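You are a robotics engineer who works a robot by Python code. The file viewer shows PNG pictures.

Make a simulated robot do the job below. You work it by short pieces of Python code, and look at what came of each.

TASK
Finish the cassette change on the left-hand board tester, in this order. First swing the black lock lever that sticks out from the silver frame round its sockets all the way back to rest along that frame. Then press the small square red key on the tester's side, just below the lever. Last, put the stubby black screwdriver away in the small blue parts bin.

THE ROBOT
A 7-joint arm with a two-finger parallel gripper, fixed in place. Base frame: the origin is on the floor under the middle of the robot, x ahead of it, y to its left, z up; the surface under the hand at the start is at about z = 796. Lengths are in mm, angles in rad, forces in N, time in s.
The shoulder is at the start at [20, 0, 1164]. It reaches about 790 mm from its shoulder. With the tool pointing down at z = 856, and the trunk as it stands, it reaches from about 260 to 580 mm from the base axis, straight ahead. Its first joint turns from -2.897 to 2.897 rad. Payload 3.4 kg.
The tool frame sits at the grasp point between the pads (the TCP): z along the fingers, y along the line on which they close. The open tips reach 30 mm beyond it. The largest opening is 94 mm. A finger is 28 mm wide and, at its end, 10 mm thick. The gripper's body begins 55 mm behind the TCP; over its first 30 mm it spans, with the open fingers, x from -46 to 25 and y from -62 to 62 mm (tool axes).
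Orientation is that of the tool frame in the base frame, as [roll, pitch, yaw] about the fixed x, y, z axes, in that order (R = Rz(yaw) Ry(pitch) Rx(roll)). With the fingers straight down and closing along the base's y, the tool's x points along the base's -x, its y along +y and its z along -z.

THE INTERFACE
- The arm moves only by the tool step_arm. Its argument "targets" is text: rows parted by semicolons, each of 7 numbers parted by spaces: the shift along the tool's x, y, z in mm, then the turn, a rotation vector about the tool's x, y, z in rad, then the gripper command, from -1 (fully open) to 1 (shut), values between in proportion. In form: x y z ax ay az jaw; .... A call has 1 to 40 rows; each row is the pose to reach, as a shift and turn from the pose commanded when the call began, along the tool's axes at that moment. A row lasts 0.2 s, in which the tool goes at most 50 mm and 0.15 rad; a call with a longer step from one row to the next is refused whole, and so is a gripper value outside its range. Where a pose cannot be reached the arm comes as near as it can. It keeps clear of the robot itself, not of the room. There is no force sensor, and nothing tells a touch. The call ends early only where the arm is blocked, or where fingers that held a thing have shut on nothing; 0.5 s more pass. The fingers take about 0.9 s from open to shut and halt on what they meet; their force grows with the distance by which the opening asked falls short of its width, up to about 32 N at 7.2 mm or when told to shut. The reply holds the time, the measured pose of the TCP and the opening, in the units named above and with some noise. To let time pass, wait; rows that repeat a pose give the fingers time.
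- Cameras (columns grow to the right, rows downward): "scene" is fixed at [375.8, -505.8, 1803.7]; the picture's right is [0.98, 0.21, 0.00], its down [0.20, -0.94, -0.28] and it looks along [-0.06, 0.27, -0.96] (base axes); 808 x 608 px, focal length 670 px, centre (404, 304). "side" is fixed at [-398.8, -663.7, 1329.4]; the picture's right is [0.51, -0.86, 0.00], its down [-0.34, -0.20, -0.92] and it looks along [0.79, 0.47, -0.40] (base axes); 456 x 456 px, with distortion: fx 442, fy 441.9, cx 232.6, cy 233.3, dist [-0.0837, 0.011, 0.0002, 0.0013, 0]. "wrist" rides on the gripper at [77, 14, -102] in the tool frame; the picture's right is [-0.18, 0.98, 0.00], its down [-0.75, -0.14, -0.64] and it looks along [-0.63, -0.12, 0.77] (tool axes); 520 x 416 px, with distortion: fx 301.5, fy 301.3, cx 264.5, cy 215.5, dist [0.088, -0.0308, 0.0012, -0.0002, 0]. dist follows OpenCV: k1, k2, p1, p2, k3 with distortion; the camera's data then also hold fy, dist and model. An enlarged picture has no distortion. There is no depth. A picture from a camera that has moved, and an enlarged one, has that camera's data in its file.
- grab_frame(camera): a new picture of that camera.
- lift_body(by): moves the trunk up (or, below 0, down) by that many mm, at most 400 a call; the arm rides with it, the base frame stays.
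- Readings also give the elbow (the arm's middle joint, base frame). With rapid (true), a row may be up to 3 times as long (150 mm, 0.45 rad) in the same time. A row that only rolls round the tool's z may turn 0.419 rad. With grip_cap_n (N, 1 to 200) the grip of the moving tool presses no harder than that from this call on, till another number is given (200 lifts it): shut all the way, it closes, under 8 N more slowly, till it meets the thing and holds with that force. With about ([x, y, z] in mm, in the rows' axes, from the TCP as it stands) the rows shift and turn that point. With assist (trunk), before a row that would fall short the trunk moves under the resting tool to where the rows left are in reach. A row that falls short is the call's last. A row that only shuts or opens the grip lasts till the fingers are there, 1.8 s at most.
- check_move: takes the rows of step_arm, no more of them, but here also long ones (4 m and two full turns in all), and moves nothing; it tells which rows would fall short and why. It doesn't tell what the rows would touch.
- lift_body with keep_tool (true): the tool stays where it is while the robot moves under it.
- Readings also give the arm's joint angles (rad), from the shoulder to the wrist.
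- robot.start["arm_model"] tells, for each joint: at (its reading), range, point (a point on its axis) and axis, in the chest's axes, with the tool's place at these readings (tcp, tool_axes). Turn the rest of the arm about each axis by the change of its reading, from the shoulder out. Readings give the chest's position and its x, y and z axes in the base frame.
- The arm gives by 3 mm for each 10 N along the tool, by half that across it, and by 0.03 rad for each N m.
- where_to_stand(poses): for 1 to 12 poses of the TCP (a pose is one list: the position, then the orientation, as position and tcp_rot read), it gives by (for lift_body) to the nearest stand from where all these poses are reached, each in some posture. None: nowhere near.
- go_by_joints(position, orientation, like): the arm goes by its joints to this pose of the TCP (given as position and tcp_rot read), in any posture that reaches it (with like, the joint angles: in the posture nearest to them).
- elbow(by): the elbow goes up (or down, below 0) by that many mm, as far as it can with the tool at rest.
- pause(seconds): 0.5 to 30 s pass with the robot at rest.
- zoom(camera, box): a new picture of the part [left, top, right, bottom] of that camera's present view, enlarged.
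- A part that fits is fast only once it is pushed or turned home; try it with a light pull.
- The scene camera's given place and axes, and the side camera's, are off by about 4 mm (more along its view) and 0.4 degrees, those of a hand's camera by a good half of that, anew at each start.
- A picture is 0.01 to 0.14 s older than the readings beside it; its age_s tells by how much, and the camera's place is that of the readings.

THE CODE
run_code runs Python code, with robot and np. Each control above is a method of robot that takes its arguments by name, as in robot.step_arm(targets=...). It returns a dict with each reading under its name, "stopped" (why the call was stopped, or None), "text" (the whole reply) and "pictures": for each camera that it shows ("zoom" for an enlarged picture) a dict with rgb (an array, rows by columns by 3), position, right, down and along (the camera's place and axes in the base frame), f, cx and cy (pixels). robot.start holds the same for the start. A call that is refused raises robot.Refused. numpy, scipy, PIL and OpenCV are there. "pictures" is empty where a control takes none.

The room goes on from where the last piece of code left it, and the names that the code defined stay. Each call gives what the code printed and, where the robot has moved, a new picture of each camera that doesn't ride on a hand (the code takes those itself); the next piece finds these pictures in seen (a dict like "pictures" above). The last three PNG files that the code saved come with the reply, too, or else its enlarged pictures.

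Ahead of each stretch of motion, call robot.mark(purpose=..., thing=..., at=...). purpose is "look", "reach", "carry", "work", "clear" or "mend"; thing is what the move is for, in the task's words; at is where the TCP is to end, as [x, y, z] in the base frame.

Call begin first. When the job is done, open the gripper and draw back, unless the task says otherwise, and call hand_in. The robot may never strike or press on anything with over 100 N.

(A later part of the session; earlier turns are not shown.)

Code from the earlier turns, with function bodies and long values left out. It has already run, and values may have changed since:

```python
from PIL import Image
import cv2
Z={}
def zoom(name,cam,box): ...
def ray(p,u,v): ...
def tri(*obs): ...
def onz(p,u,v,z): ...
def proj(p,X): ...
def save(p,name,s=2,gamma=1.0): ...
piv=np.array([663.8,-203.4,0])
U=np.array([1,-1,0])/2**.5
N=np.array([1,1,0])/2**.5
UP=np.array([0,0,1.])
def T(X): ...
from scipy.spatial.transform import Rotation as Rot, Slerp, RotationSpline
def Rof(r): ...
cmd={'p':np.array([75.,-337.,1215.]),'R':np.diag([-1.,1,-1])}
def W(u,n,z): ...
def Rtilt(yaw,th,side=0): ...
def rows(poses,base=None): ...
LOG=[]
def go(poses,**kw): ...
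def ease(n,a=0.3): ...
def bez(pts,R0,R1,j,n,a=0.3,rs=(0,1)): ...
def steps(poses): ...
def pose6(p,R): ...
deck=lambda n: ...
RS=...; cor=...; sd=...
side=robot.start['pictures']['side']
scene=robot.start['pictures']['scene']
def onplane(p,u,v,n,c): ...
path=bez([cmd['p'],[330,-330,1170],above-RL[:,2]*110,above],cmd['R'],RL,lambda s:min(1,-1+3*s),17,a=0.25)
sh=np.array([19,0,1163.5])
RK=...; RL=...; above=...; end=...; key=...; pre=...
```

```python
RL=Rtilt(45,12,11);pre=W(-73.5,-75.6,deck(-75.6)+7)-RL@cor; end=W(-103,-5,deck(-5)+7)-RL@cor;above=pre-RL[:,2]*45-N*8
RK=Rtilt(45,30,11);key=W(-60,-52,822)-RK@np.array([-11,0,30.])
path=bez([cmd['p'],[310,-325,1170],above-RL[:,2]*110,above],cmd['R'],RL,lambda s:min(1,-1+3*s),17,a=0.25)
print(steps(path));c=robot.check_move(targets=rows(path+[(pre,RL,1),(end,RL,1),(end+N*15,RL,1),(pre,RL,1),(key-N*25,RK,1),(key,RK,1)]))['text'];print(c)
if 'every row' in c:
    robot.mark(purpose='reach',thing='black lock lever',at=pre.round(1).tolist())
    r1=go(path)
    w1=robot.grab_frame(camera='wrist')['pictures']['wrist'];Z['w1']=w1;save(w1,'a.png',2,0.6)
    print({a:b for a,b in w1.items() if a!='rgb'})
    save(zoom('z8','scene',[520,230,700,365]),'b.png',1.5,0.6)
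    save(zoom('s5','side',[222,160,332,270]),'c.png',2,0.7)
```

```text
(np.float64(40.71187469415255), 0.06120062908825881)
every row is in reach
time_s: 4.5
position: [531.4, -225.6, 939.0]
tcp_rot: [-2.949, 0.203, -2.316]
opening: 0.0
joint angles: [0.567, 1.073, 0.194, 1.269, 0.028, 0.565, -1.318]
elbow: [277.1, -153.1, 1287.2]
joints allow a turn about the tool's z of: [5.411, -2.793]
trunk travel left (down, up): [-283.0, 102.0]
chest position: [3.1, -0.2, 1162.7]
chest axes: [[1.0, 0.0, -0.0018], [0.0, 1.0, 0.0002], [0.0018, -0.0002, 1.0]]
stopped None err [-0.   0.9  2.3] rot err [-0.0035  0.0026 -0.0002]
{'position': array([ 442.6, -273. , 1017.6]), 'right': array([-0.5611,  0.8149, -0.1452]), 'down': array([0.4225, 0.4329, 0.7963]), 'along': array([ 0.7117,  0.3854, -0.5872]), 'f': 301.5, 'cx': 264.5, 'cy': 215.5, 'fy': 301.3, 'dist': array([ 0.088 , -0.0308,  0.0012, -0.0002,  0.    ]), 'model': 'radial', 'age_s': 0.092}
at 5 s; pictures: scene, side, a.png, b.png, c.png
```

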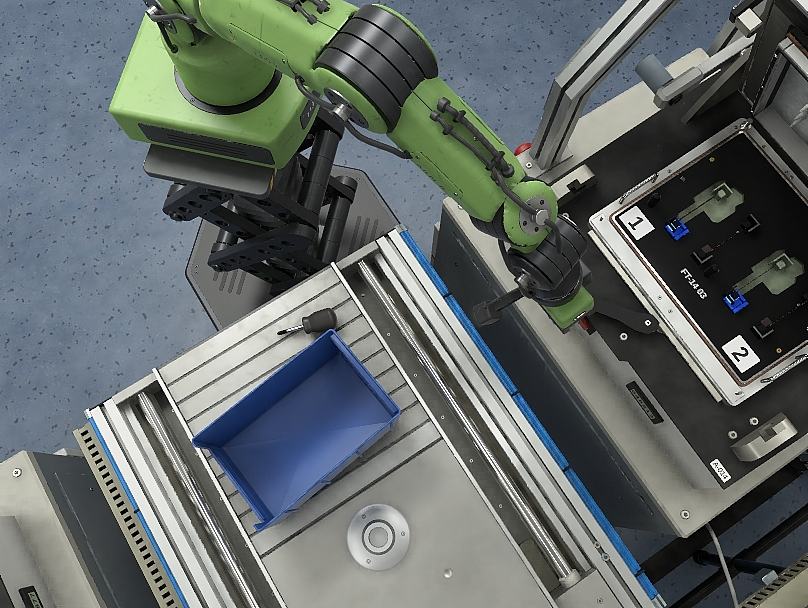

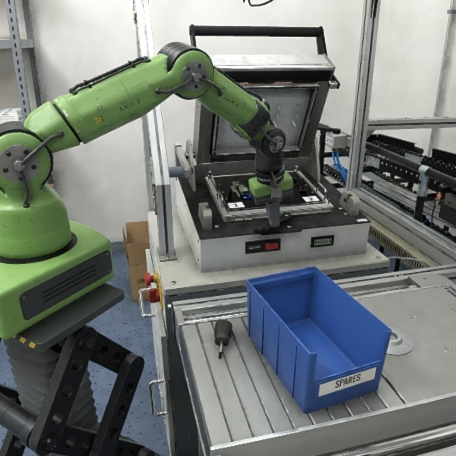

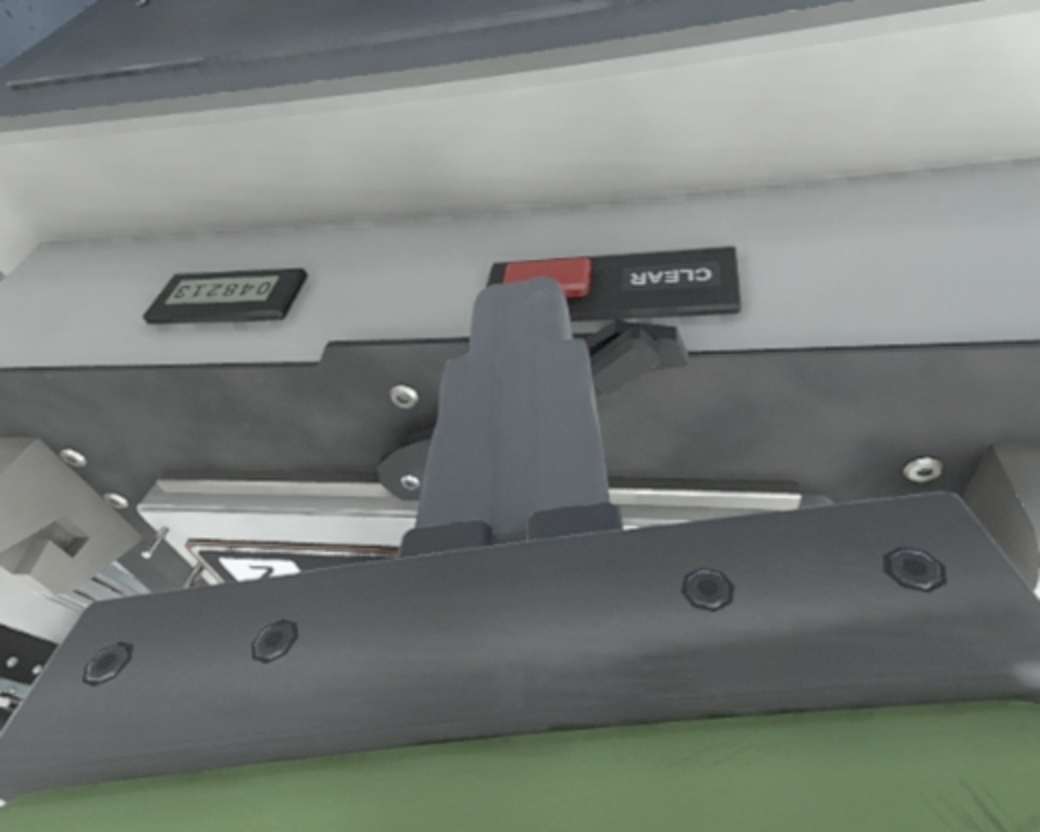

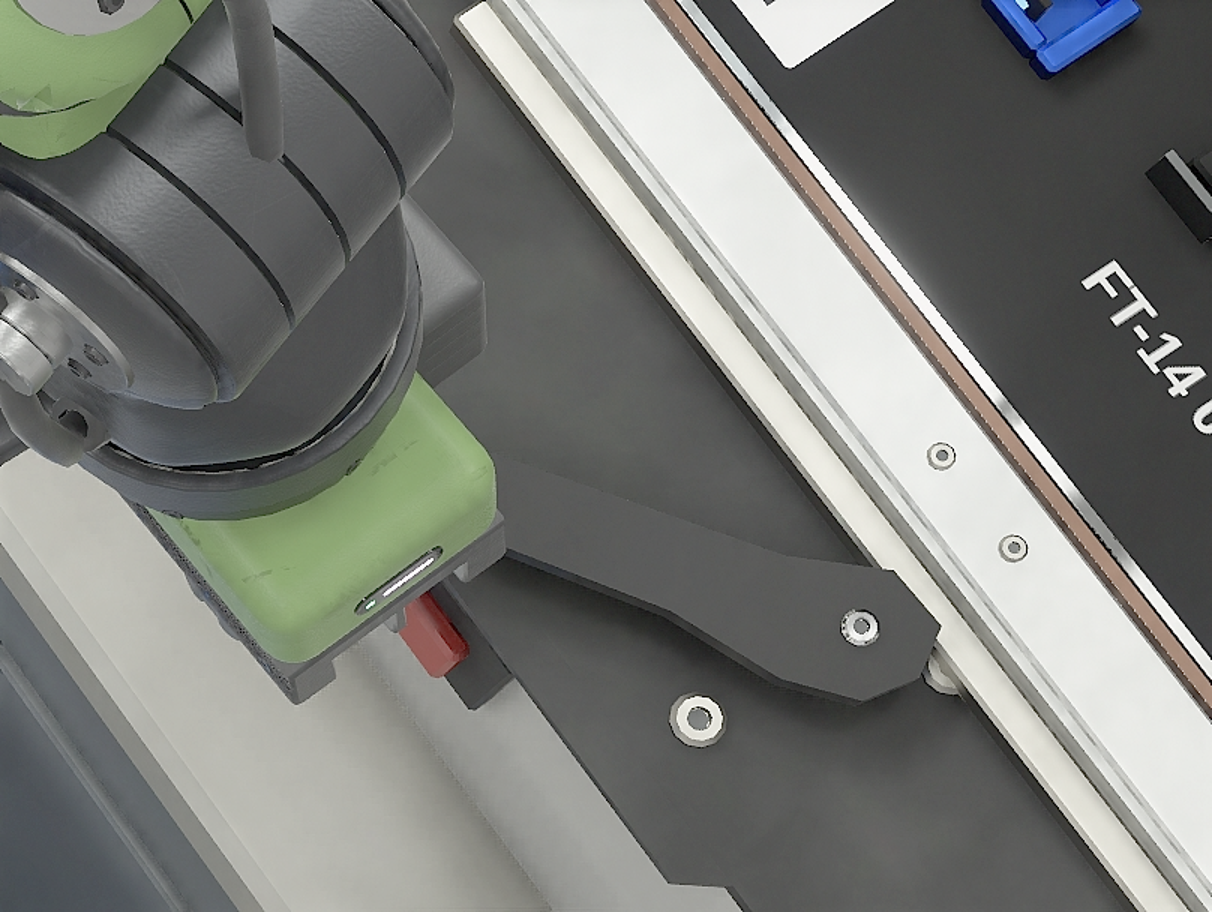

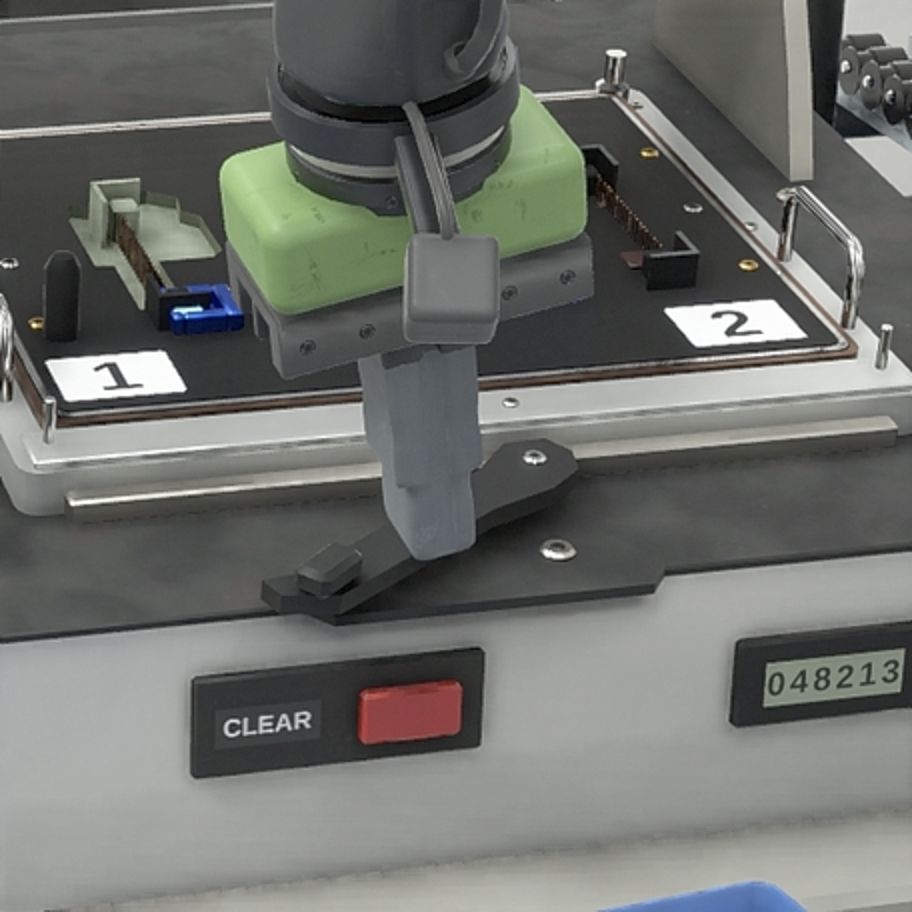

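```python
save(zoom('w1a','wrist',[230,100,390,228]),'a.png',2,0.55)
save(zoom('w1b','wrist',[10,110,230,286]),'b.png',2,0.6)
save(zoom('z9','scene',[610,350,808,530]),'c.png',1.5,0.7)
```

```text
at 5 s; pictures: a.png, b.png, c.png
```

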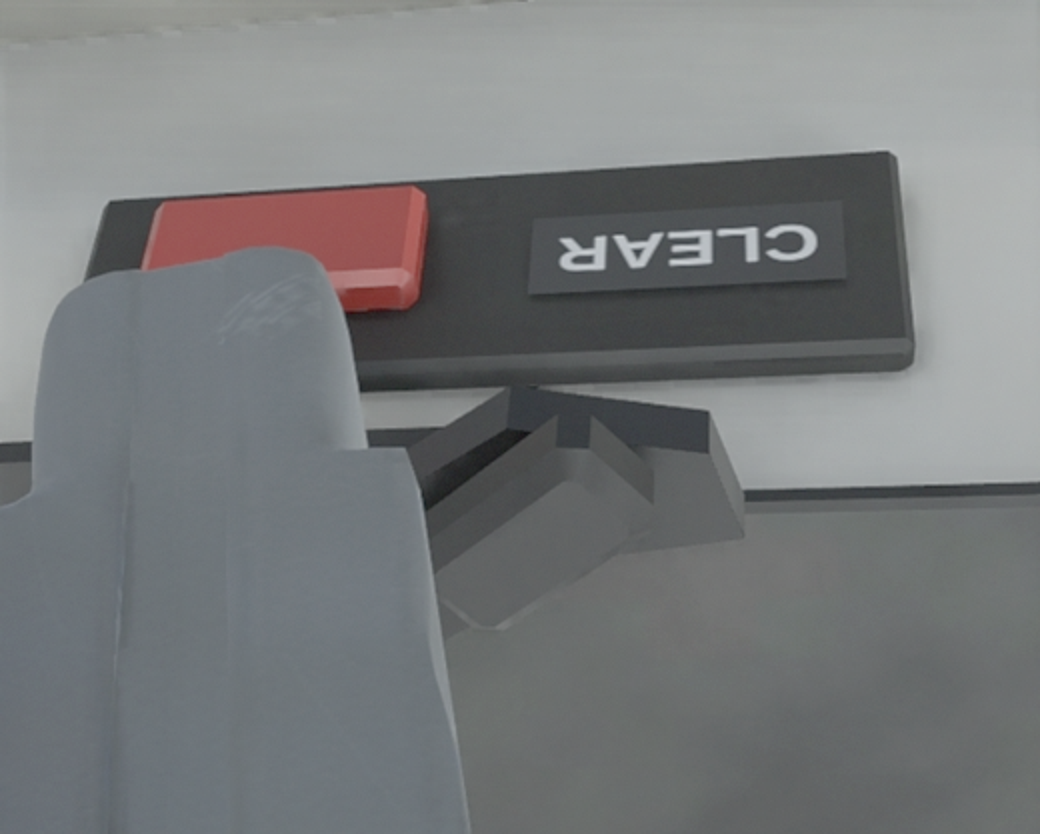

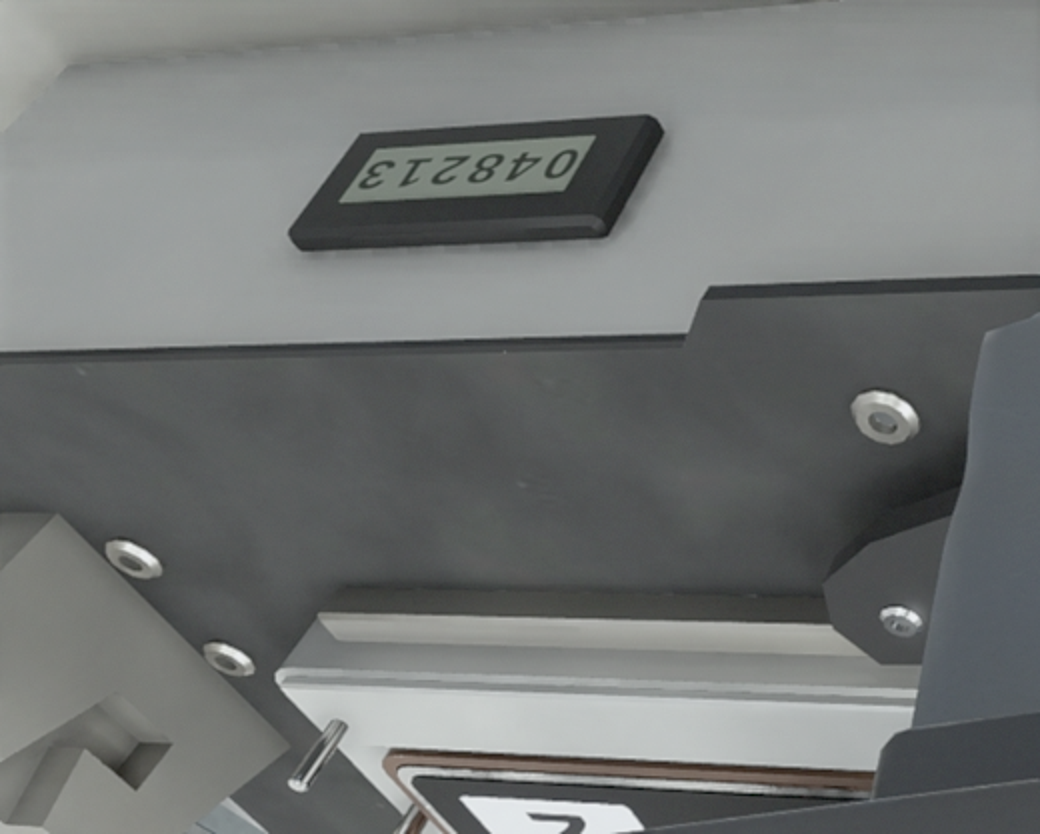

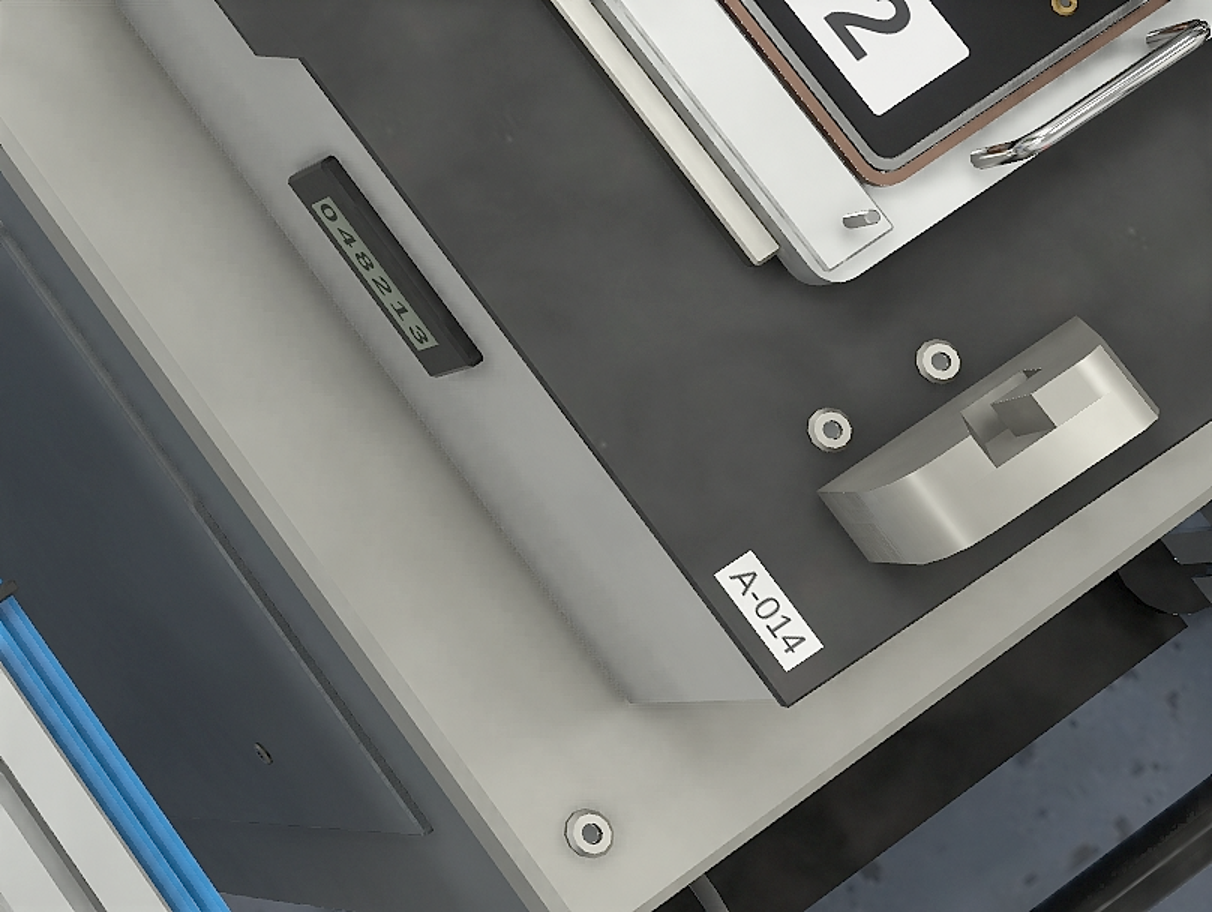

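```python
from scipy.optimize import least_squares
POSE={0:(np.array(robot.start['position']),Rof(robot.start)),1:(np.array(r1['position']),Rof(r1))}
SC={'z1':1,'z2':1,'z3':1,'z4':1.5,'z5':1.5,'z6':1.5,'z7':1.5,'z8':1.5,'z9':1.5}
def camof(n): return 'side' if (n[0]=='s' or n=='z2') else ('scene' if n[0]=='z' else 'wrist')
PO={'w0':0,'s4':0,'z6':0,'w1':1,'w1a':1,'w1b':1,'s5':1,'z8':1}
OBS={
'pivot':[('z1',573.5,417.5),('s1',655,226),('w1b',900,623)],
'screw':[('z1',466,479),('s1',688,357),('w1b',883,421)],
'fr1':[('z1',627.5,303.5),('s1',525,155)],'fr2':[('z1',675.5,365),('s1',620,147)],
'tipin':[('z4',418,249),('s1',262,406),('w1a',745,537)],
'tipout':[('z4',378,302),('s1',288,428),('w1a',710,454)],
'heel':[('z4',429,408),('s1',376,432),('w1a',509,427)],
'notch':[('z1',445,588),('s1',830,416),('w1b',705,298)],
'deckscrew':[('z5',629.5,470),('s3',294,424),('w1',924,470)],
'rs1':[('z9',831,429),('s3',724,383),('w1b',131,560)],
'rs2':[('z9',939,361),('s3',707,366),('w1b',227,660)],
'ledgeL':[('z5',380,444),('s3',149,611),('w0',886,318)],
'ledgeR':[('z9',591,833),('s3',833,529)],
'postscrew':[('z5',542,348),('s3',130,529),('w0',969,384)],
'sdtip':[('z7',306,490),('s2',407,704),('w0',571,147)],
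'stripL':[('z8',459,19),('s5',73,503),('w1',800,494)],
'stripR':[('z9',759,262),('s5',896,429),('w1b',320,614)],
'cntTL':[('z9',328,197),('s5',766,663),('w1b',564,190)],
'cntBL':[('z9',312,206),('s5',765,703),('w1b',595,136)],
'plateBL':[('z4',305,262),('s1',165,693),('w1a',889,152)],
'keyBL':[('z4',486,532),('s1',414,641),('w1a',411,188)],
'keyTL':[('z4',513,508),('s1',414,581),('w1a',404,267)],
'keyTR':[('z4',634,665),('s1',548,568)],'keyBR':[('z4',604,686),('s1',546,626),('w1a',163,204)],
}
TOBS=[('s4',274,396,1,0,1),('s4',337,398,1,1,1),('s4',501,409,1,1,-1),('s4',571,413,1,0,-1),
('w1',914,569,1,0,1),('w1',708,589,1,1,1),('w1',274,640,1,1,-1),('w1',107,663,1,0,-1),
('s5',308,347,1,0,1),('s5',366,331,1,1,1),('s5',509,293,1,1,-1),('s5',568,277,1,0,-1),
('z6',664,227,-1,0,1),('z6',553,537,-1,1,-1),('z6',519,632,-1,0,-1)]
LED=[('s4',654,285),('z6',258,596),('z8',369,604)]
CAL=np.zeros(18)
def fix(n,cal=None,dp=None):
    cal=CAL if cal is None else cal
    p=Z[n];c=camof(n);i={'scene':0,'side':6,'wrist':12}[c];t=cal[i:i+3];rv=cal[i+3:i+6]
    M=np.c_[p['right'],p['down'],p['along']]
    M2=M@Rot.from_rotvec(rv).as_matrix();q=dict(p);q['position']=p['position']+M@t
    if dp is not None and c=='wrist': q['position']=q['position']+dp[PO[n]]
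    q['right'],q['down'],q['along']=M2.T;return q
def px(n,u,v): s=SC.get(n,2);return np.array([(u+.5)/s,(v+.5)/s])
def tr(*obs): return tri(*[(fix(n),*px(n,u,v)) for n,u,v in obs])
def BA():
    global CAL,PT,SCR,DP
    names=list(OBS);npz=len(POSE)
    x0=np.r_[np.zeros(18),[20,42,23,-65],[0,-55,-95],np.zeros(3*npz),np.concatenate([tr(*OBS[k])[0] for k in names])]
    def res(x,show=False):
        cal=x[:18];s=x[18:22];led=x[22:25];dp=x[25:25+3*npz].reshape(-1,3);X=x[25+3*npz:].reshape(-1,3);C={n:fix(n,cal,dp) for n in Z if camof(n)!='wrist' or n in PO};o=[]
        def e(n,u,v,P,nm):
            c=C[n];d=np.linalg.norm(P-c['position']);sig=np.hypot(1.2/SC.get(n,2),0.25*c['f']/d)
            r=(proj(c,P)-px(n,u,v))/sig;o.extend(r)
            if show and np.abs(r).max()>2: print(nm,n,r.round(1))
        for k,P in zip(names,X):
            for n,u,v in OBS[k]: e(n,u,v,P,k)
        for n,u,v,sx,k,sy in TOBS:
            p,R=POSE[PO[n]];e(n,u,v,p+dp[PO[n]]+R@np.array([sx*s[0],sy*s[1+k],s[3]]),'tool')
        for n,u,v in LED:
            p,R=POSE[PO[n]];e(n,u,v,p+dp[PO[n]]+R@led,'led')
        o.extend(cal/np.array([3,3,5,.005,.005,.005]*2+[1.5,1.5,2.5,.003,.003,.003]));o.extend(dp.ravel()/0.4)
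        return np.array(o)
    so=least_squares(res,x0,x_scale='jac',loss='soft_l1',f_scale=2);res(so.x,True)
    CAL=so.x[:18];SCR=so.x[18:25];DP=so.x[25:25+3*npz];PT=dict(zip(names,so.x[25+3*npz:].reshape(-1,3)))
    print(so.cost,CAL.round(4).reshape(3,6),SCR.round(1),DP.round(2))
np.set_printoptions(suppress=True)
BA()
for k,v in PT.items(): print(k,v.round(1),T(v))
```

```text
sdtip w0 [-0.3 -2. ]
21.96471450436225 [[ 2.3614  0.1743 -1.4106 -0.005   0.0007 -0.0053]
 [-2.6118 -1.5001  2.1737  0.0014  0.0007 -0.0033]
 [ 0.1276  0.6263  2.7695  0.0022  0.0014  0.0019]] [ 24.6  39.3  21.6 -64.7   6.7 -48.4 -89.2] [-0.02 -0.    0.02 -0.01 -0.05 -0.05]
pivot [ 666.6 -203.5  888.9] [  2.    1.9 888.9]
screw [ 641.4 -224.4  869.1] [ -1.  -30.6 869.1]
fr1 [ 676.7 -164.8  895.8] [-18.1  36.4 895.8]
fr2 [ 693.7 -181.7  895.7] [  5.8  36.5 895.7]
tipin [ 544.1 -165.7  879.6] [-111.4  -58.   879.6]
tipout [ 539.4 -175.   878.1] [-108.   -67.8  878.1]
heel [ 550.3 -190.4  876.8] [-89.4 -71.  876.8]
notch [ 641.8 -259.   862.4] [ 23.7 -54.8 862.4]
deckscrew [531.2 -59.6 873.1] [-195.5    7.9  873.1]
rs1 [ 803.5 -331.8  874.3] [189.5   8.  874.3]
rs2 [ 828.6 -307.9  878.6] [190.5  42.7 878.6]
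ledgeL [374.5 -25.9 765. ] [-330.1  -79.1  765. ]
ledgeR [ 794.6 -443.3  764.3] [262.1 -77.1 764.3]
postscrew [473.1  70.7 768.5] [-328.6   59.   768.5]
sdtip [ 139.7 -315.1  805.3] [-291.6 -449.5  805.3]
stripL [566.7 -81.8 880.1] [-154.6   17.3  880.1]
stripR [ 777.6 -292.3  880.6] [143.3  17.6 880.6]
cntTL [ 677.2 -287.1  827.5] [ 68.7 -49.7 827.5]
cntBL [ 677.6 -287.4  812.1] [ 69.1 -49.6 812.1]
plateBL [ 538.6 -145.7  807.1] [-129.3  -47.7  807.1]
keyBL [ 574.1 -189.8  816.5] [-73.  -53.8 816.5]
keyTL [ 574.8 -189.   830.6] [-73.1 -52.8 830.6]
keyTR [ 598.5 -211.1  830. ] [-40.8 -51.6 830. ]
keyBR [ 597.1 -211.6  816. ] [-41.3 -53.  816. ]
at 5 s; pictures: none, as the robot has not moved
```

```python
def overlay(n,segs,name,s=2,gamma=0.65,col=(255,0,0)):
    c=fix(n);im=(255*(Z[n]['rgb']/255.)**gamma).astype(np.uint8);im=cv2.resize(im,None,fx=s,fy=s,interpolation=cv2.INTER_CUBIC)
    for a,b in segs:
        A=proj(c,a)*s-.5;B=proj(c,b)*s-.5
        cv2.line(im,tuple(np.round(A*16).astype(int)),tuple(np.round(B*16).astype(int)),col,1,cv2.LINE_AA,4)
    Image.fromarray(im).save(name)
def box(p,R,x,y,z):
    V={(i,j,k):p+R@np.array([x[i],y[j],z[k]],float) for i in (0,1) for j in (0,1) for k in (0,1)}
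    return [(V[a],V[b]) for a in V for b in V if a<b and sum(abs(np.subtract(a,b)))==1]
p0,R0=POSE[0];p1,R1=POSE[1]
def body(p,R): return box(p,R,(-24,24),(-48,48),(-75,-55))+box(p,R,(-24,24),(-48,48),(-106,-75))
s0=box(p0,R0,(-14,14),(47,57),(0,30))+box(p0,R0,(-14,14),(-57,-47),(0,30))+body(p0,R0)
overlay('s4',s0,'a.png');overlay('z6',s0+box(p0,R0,(-55,-24),(-16,16),(-115,-75)),'b.png',1.5)
overlay('s5',box(p1,R1,(-14,14),(-10,10),(0,30))+body(p1,R1),'c.png')
Nd=(UP-0.122*N);Nd/=np.linalg.norm(Nd)
deck=lambda n:869.1+0.122*n
for nm,uv in dict(waist=(920,597),hub=(1072,688),hubin=(1075,522),inner=(700,390),inner2=(560,339),hook=(500,312)).items():
    print(nm,T(onplane(fix('z4'),*px('z4',*uv),Nd,PT['heel'])))
for nm,uv in dict(h1=(895,571),h2=(941,628),h3=(922,677),h4=(862,701)).items():
    print(nm,T(onplane(fix('z8'),*px('z8',*uv),Nd,PT['heel'])))
print('frame',T(tr(('z9',826,281),('w1b',277,680))[0]))
for uv in [(500,673),(500,622),(500,590)]:
    print([T(onplane(fix('w1b'),*px('w1b',*uv),N,W(0,n,0))) for n in (17.5,26)])
```

```text
waist [-22.6 -26.9 882.1]
hub [  1.8 -16.5 883.4]
hubin [-19.   -0.4 885.4]
inner [-68.2 -35.1 881.2]
inner2 [-87.  -48.  879.6]
hook [-95.8 -53.1 878.9]
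h1 [ -3.6  16.3 887.4]
h2 [ 11.4  16.6 887.5]
h3 [ 17.5   7.2 886.3]
h4 [ 14.8  -6.  884.7]
frame [154.6  25.2 892.3]
[array([ 92.8,  17.5, 893.5]), array([100.5,  26. , 888.7])]
[array([ 98.7,  17.5, 881.5]), array([106.6,  26. , 876.3])]
[array([102.5,  17.5, 873.7]), array([110.6,  26. , 868.2])]
at 5 s; pictures: a.png, b.png, c.png
```

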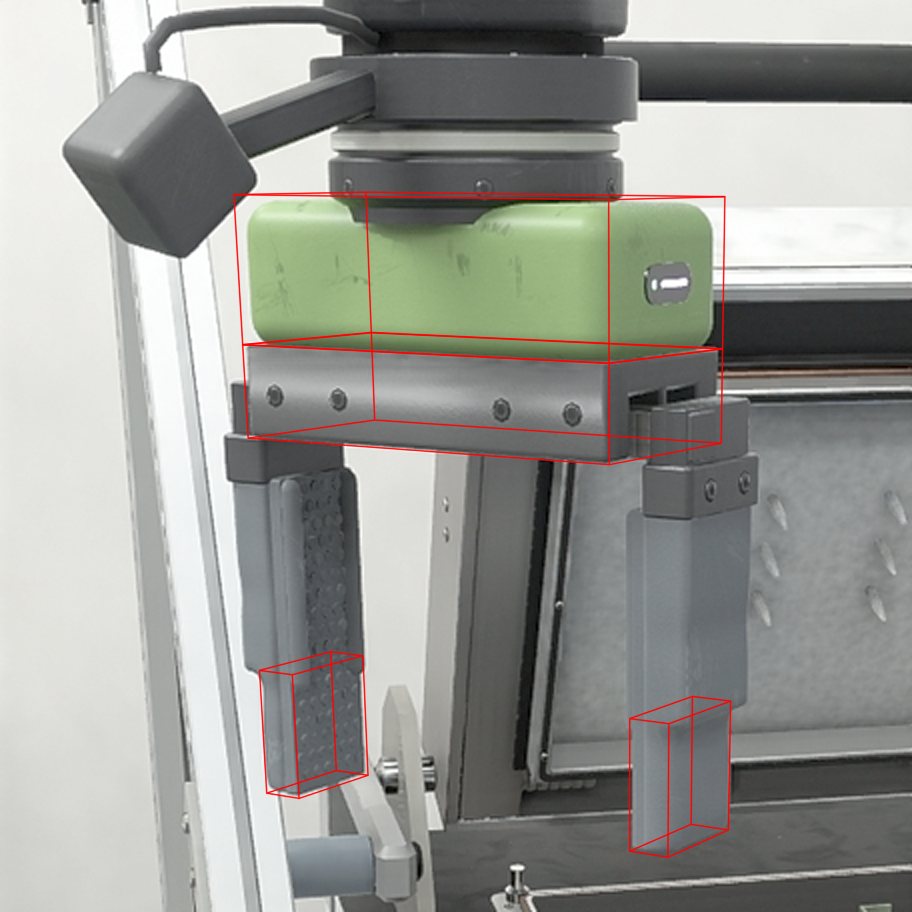

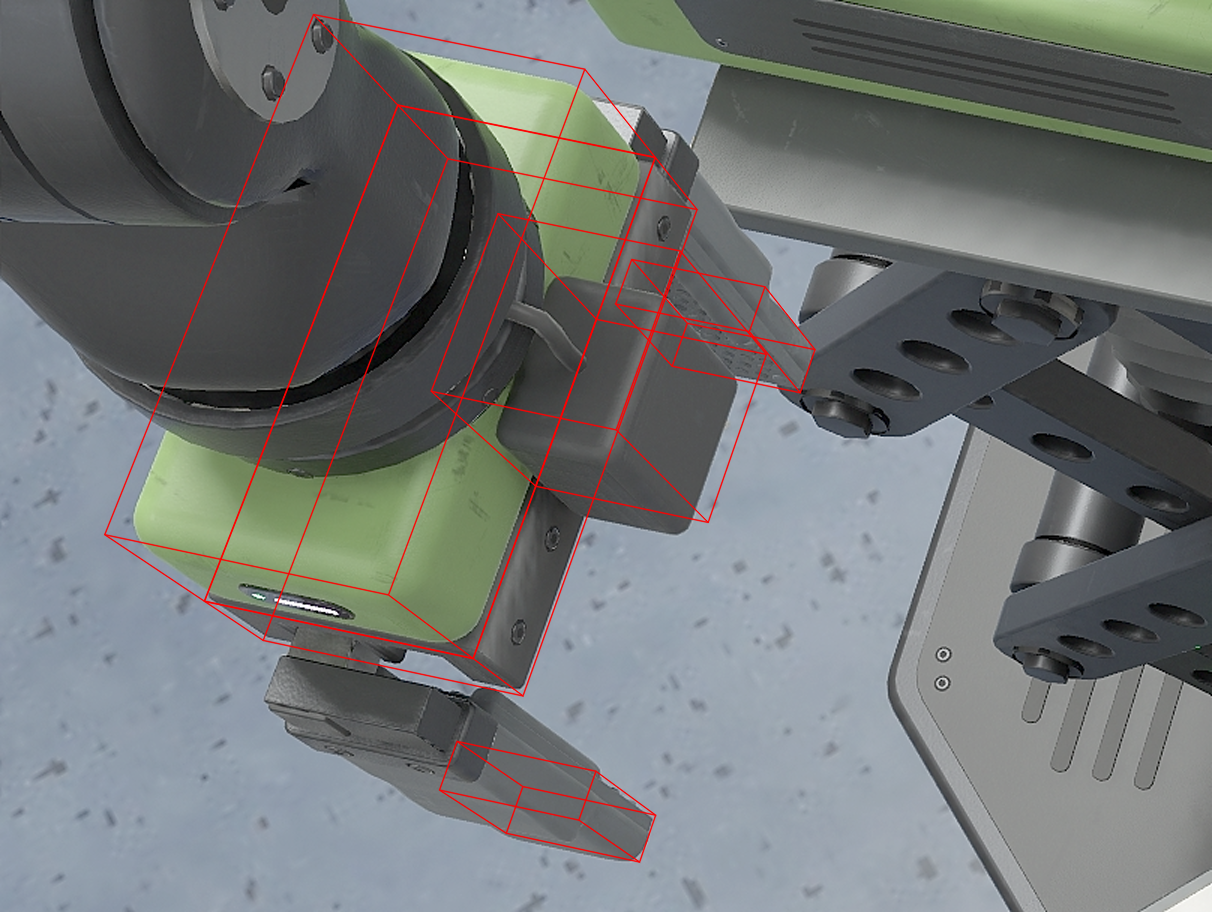

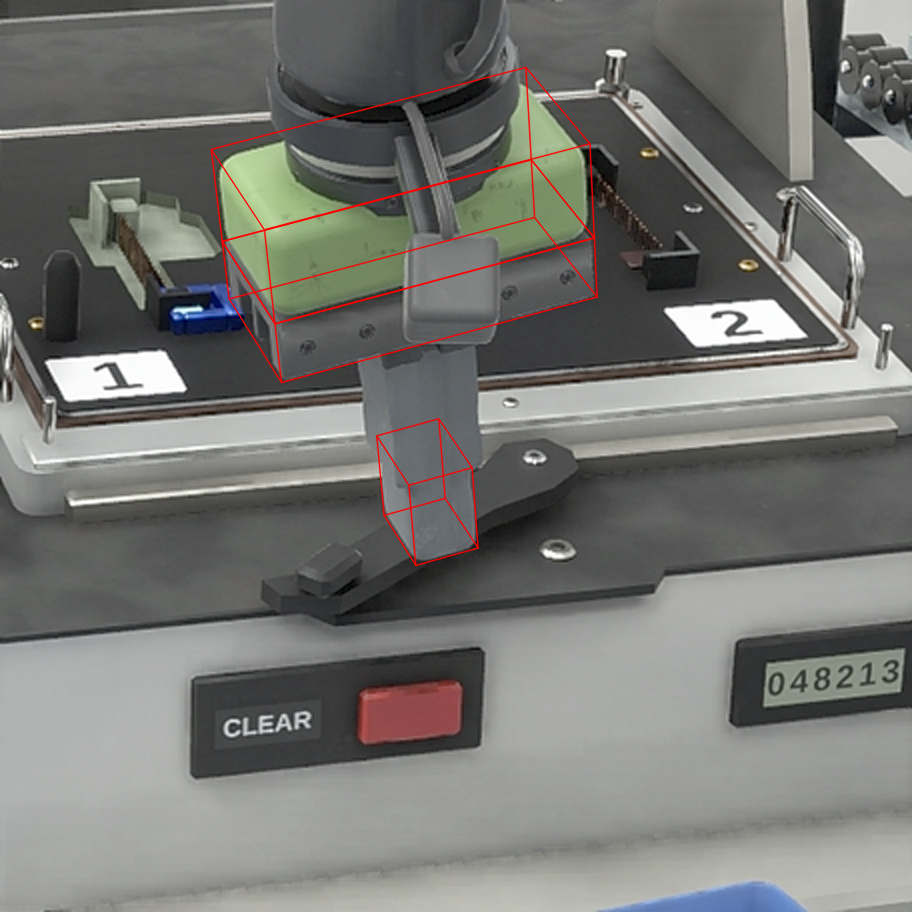

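```python
PV=W(2,2.3,deck(2.3)+16.4);Ns=np.cross(Nd,U)  # in-plane inward direction
assert Ns@N>0
def lever_tcp(phi,R,r=99,h=5.5):
    a=np.radians(34.6-phi);d=-U*np.cos(a)-Ns*np.sin(a);m=-U*np.sin(a)+Ns*np.cos(a)
    # finger outline points
    pts=[]
    for sx in(-1,1):
        for sy in(-1,1):
            for t in np.linspace(0,np.pi/2,7):
                for z in np.linspace(10,29,20): pts.append([sx*(10+4*np.cos(t)),sy*(6+4*np.sin(t)),z])
    pts=np.array(pts)@R.T
    c=R@np.array([-14,10,30.])
    hN=-16.3+h-c@Nd
    hh=pts@Nd+hN;sel=pts[(hh<0)&(hh>-7)];k=sel[np.argmax(sel@m)]
    return PV+hN*Nd+(r-(R@np.array([-13,7.5,24]))@d)*d+(-8.3-k@m)*m
pre=lever_tcp(-6,RL);endL=lever_tcp(36,RL)
print(T(cmd['p']),T(pre),T(endL))
down=bez([cmd['p'],pre-RL[:,2]*8-(lever_tcp(0,RL)-pre)*0.5,pre],RL,RL,1,4,a=0.35)
print(robot.check_move(targets=rows(down+[(lever_tcp(-6+42*s,RL),RL,1) for s in ease(10,0.3)]))['text'])
robot.mark(purpose='reach',thing='black lock lever',at=pre.round(1).tolist())
r2=go(down)
e=np.array(r2['position'])-pre
if np.linalg.norm(e)<3.5 and not r2['stopped']:
    robot.mark(purpose='work',thing='black lock lever',at=endL.round(1).tolist())
    r3=go([(lever_tcp(-6+42*s,RL),RL,1) for s in ease(10,0.3)])
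Z['w2']=robot.grab_frame(camera='wrist')['pictures']['wrist'];save(Z['w2'],'a.png',2,0.6)
save(zoom('z10','scene',[540,230,720,365]),'b.png',1.5,0.6)
save(zoom('s6','side',[226,180,306,260]),'c.png',2,0.7)
```

```text
[ -77.2 -110.   936.7] [-63.8 -85.7 894.4] [-93.8 -22.8 902.1]
every row is in reach
time_s: 5.7
position: [558.3, -219.2, 895.7]
tcp_rot: [-2.951, 0.203, -2.316]
opening: 0.0
joint angles: [0.513, 1.234, 0.182, 1.072, 0.037, 0.599, -1.304]
elbow: [297.4, -146.1, 1239.4]
joints allow a turn about the tool's z of: [5.76, -3.142]
trunk travel left (down, up): [-283.0, 102.0]
chest position: [3.3, -0.2, 1162.7]
chest axes: [[1.0, 0.0, -0.002], [0.0, 1.0, 0.0002], [0.002, -0.0002, 1.0]]
stopped None err [ 0.2 -0.3  1.3] rot err [-0.0055  0.0026 -0.0002]
time_s: 8.0
position: [582.2, -152.6, 904.5]
tcp_rot: [-2.951, 0.203, -2.316]
opening: 0.0
joint angles: [0.384, 1.208, 0.204, 1.1, 0.099, 0.578, -1.206]
elbow: [314.5, -109.5, 1241.9]
joints allow a turn about the tool's z of: [5.585, -3.491]
trunk travel left (down, up): [-283.0, 102.0]
chest position: [3.4, 0.1, 1162.7]
chest axes: [[1.0, 0.0, -0.002], [0.0, 1.0, 0.0], [0.002, 0.0, 1.0]]
stopped None err [0.9 0.6 2.4] rot err [-0.0055  0.0026 -0.0002]
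at 8 s; pictures: scene, side, a.png, b.png, c.png
```

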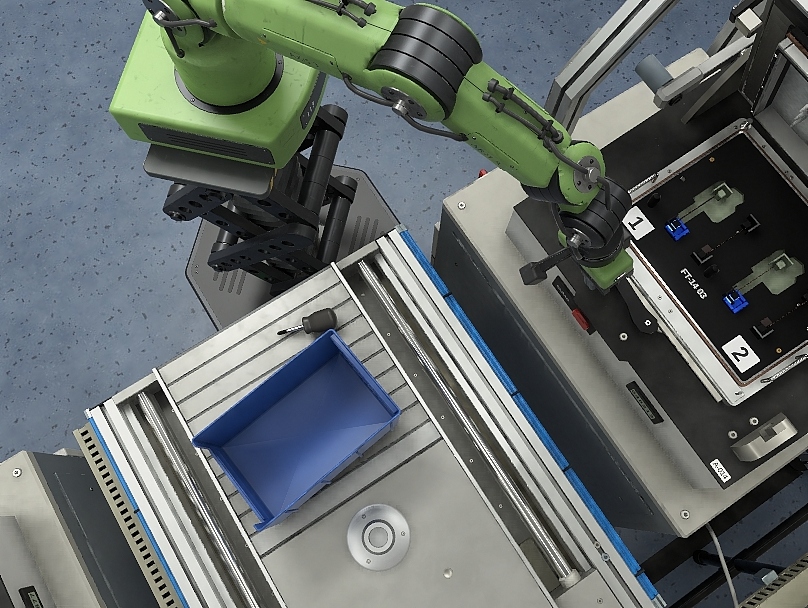

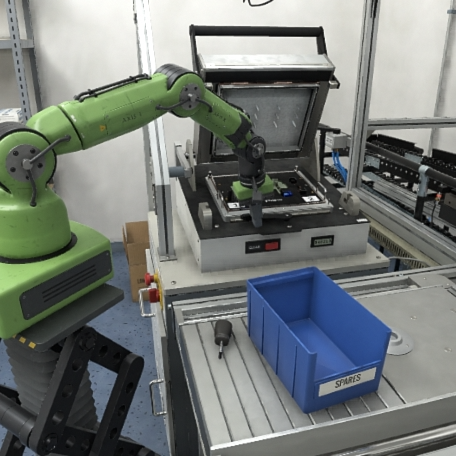

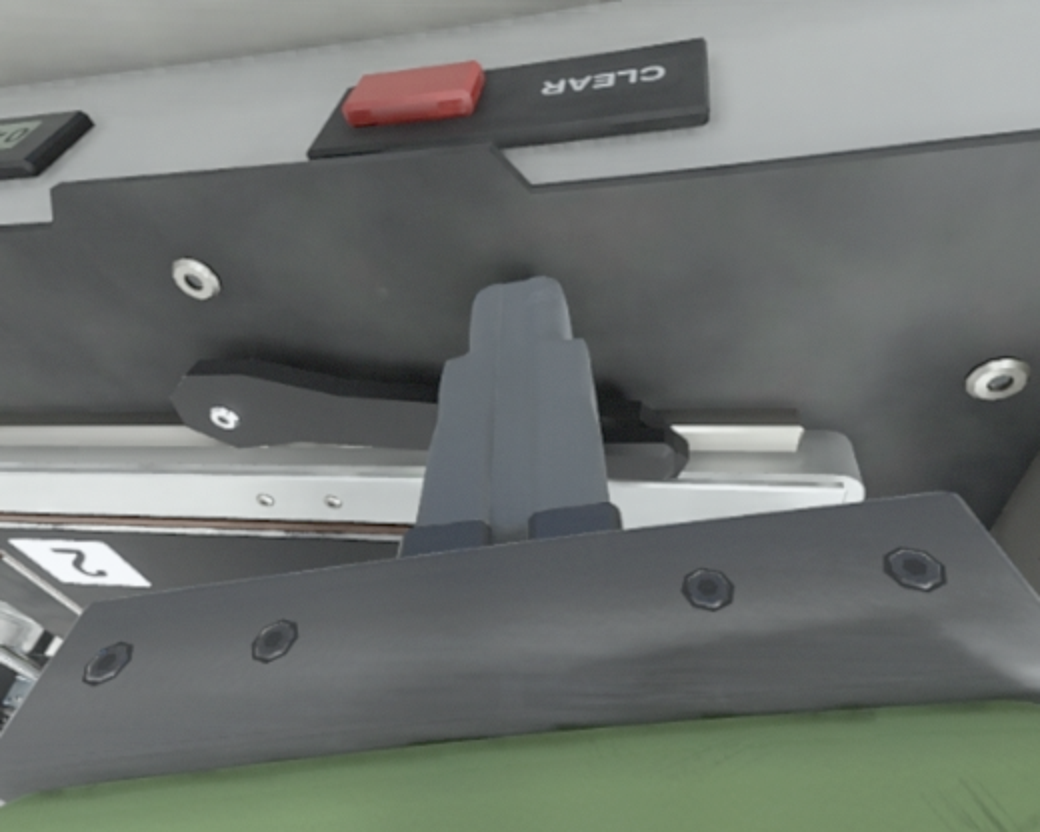

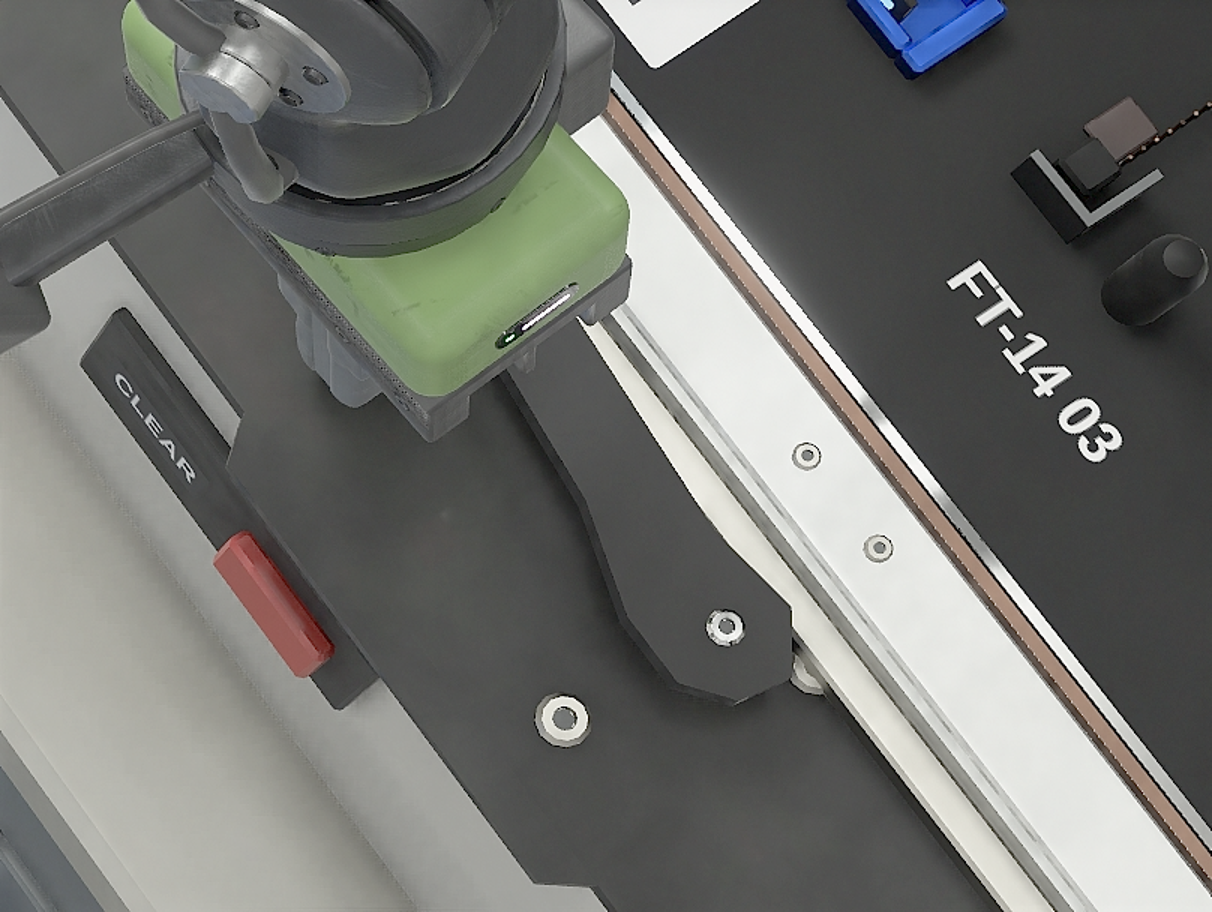

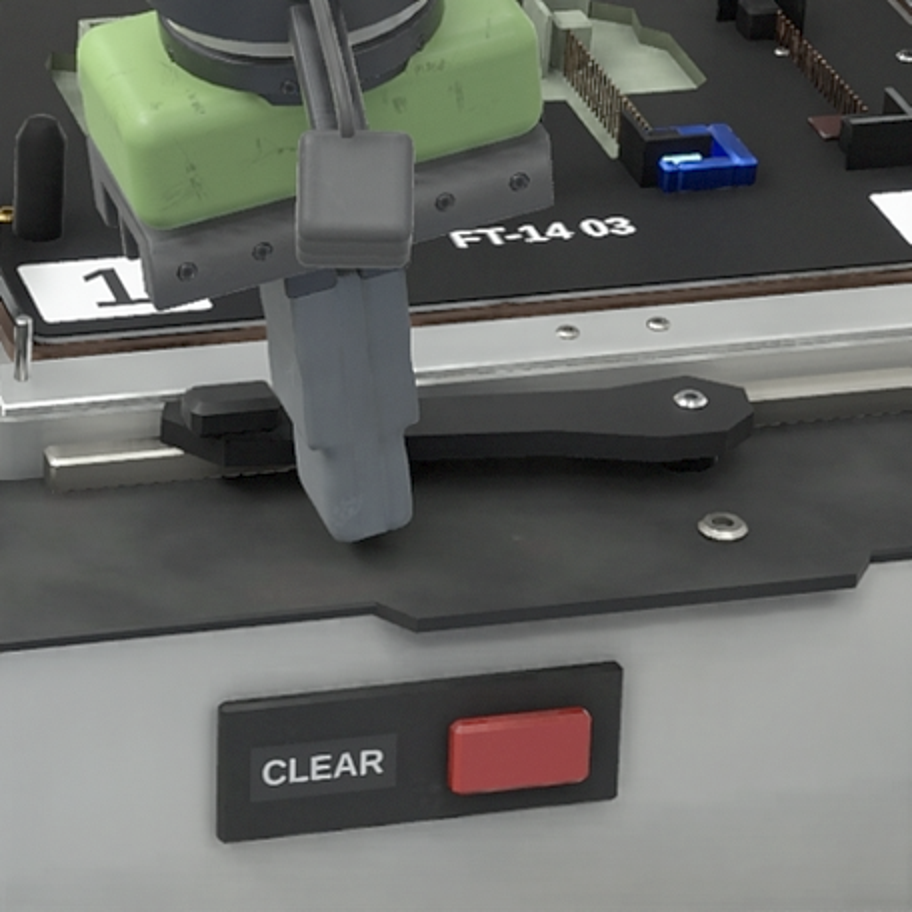

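```python
SC['z10']=1.5;POSE[2]=(np.array(r3['position']),Rof(r3));PO['w2']=2
def ang(X): d=X-PV;return np.degrees(np.arctan2(d@Ns,-d@U)).round(2),np.hypot(d@Ns,d@U).round(1)
def top(n,u,v): return onplane(fix(n),*px(n,u,v),Nd,PT['heel'])
for nm,a,b in (('waist',('z8',672,609),('z10',586,500)),('hub',('z8',781,677),('z10',627,615)),('h1',('z8',895,571),('z10',792,607)),('h2',('z8',941,628),('z10',792,678)),('heel',('s1',376,432),('s6',224,441)),('tipout',('s1',288,428),('s6',163,417))):
    A=top(*a);B=top(*b);print(nm,T(A),T(B),ang(A),ang(B),ang(B)[0]-ang(A)[0])
def ldir(n,a,b): d=top(n,*b)-top(n,*a);return np.degrees(np.arctan2(d@Ns,-d@U))
print(ldir('z8',(672,609),(512,549)),ldir('z10',(586,500),(508,371)))
print(ldir('z8',(783,555),(510,457)),ldir('z10',(691,495),(585,326)))
save(zoom('w2a','wrist',[280,175,380,255]),'a.png',2,0.5);PO['w2a']=2
save(zoom('s7','side',[234,200,274,240]),'b.png',2,0.5)
```

```text
waist [-22.6 -26.3 882.2] [-35.9  -4.  884.9] (np.float64(-49.51), np.float64(37.9)) (np.float64(-9.56), np.float64(38.4)) 39.949999999999996
hub [  1.6 -16.5 883.4] [-11.3 -11.9 884. ] (np.float64(-88.68), np.float64(19.0)) (np.float64(-47.09), np.float64(19.5)) 41.59
h1 [ -3.6  16.3 887.4] [  6.2  16.9 887.5] (np.float64(68.26), np.float64(15.1)) (np.float64(105.79), np.float64(15.3)) 37.53
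h2 [ 11.4  16.6 887.5] [ 18.2   7.8 886.4] (np.float64(123.0), np.float64(17.2)) (np.float64(161.13), np.float64(17.2)) 38.129999999999995
heel [-89.5 -71.5 876.7] [-115.2    7.2  886.3] (np.float64(-39.09), np.float64(117.9)) (np.float64(2.39), np.float64(117.3)) 41.480000000000004
tipout [-107.9  -66.2  877.3] [-126.5   21.6  888.1] (np.float64(-32.15), np.float64(129.8)) (np.float64(8.6), np.float64(130.0)) 40.75
-34.3143934573203 6.2213045717881545
-34.98199463951395 5.540171519784386
at 8 s; pictures: a.png, b.png
```

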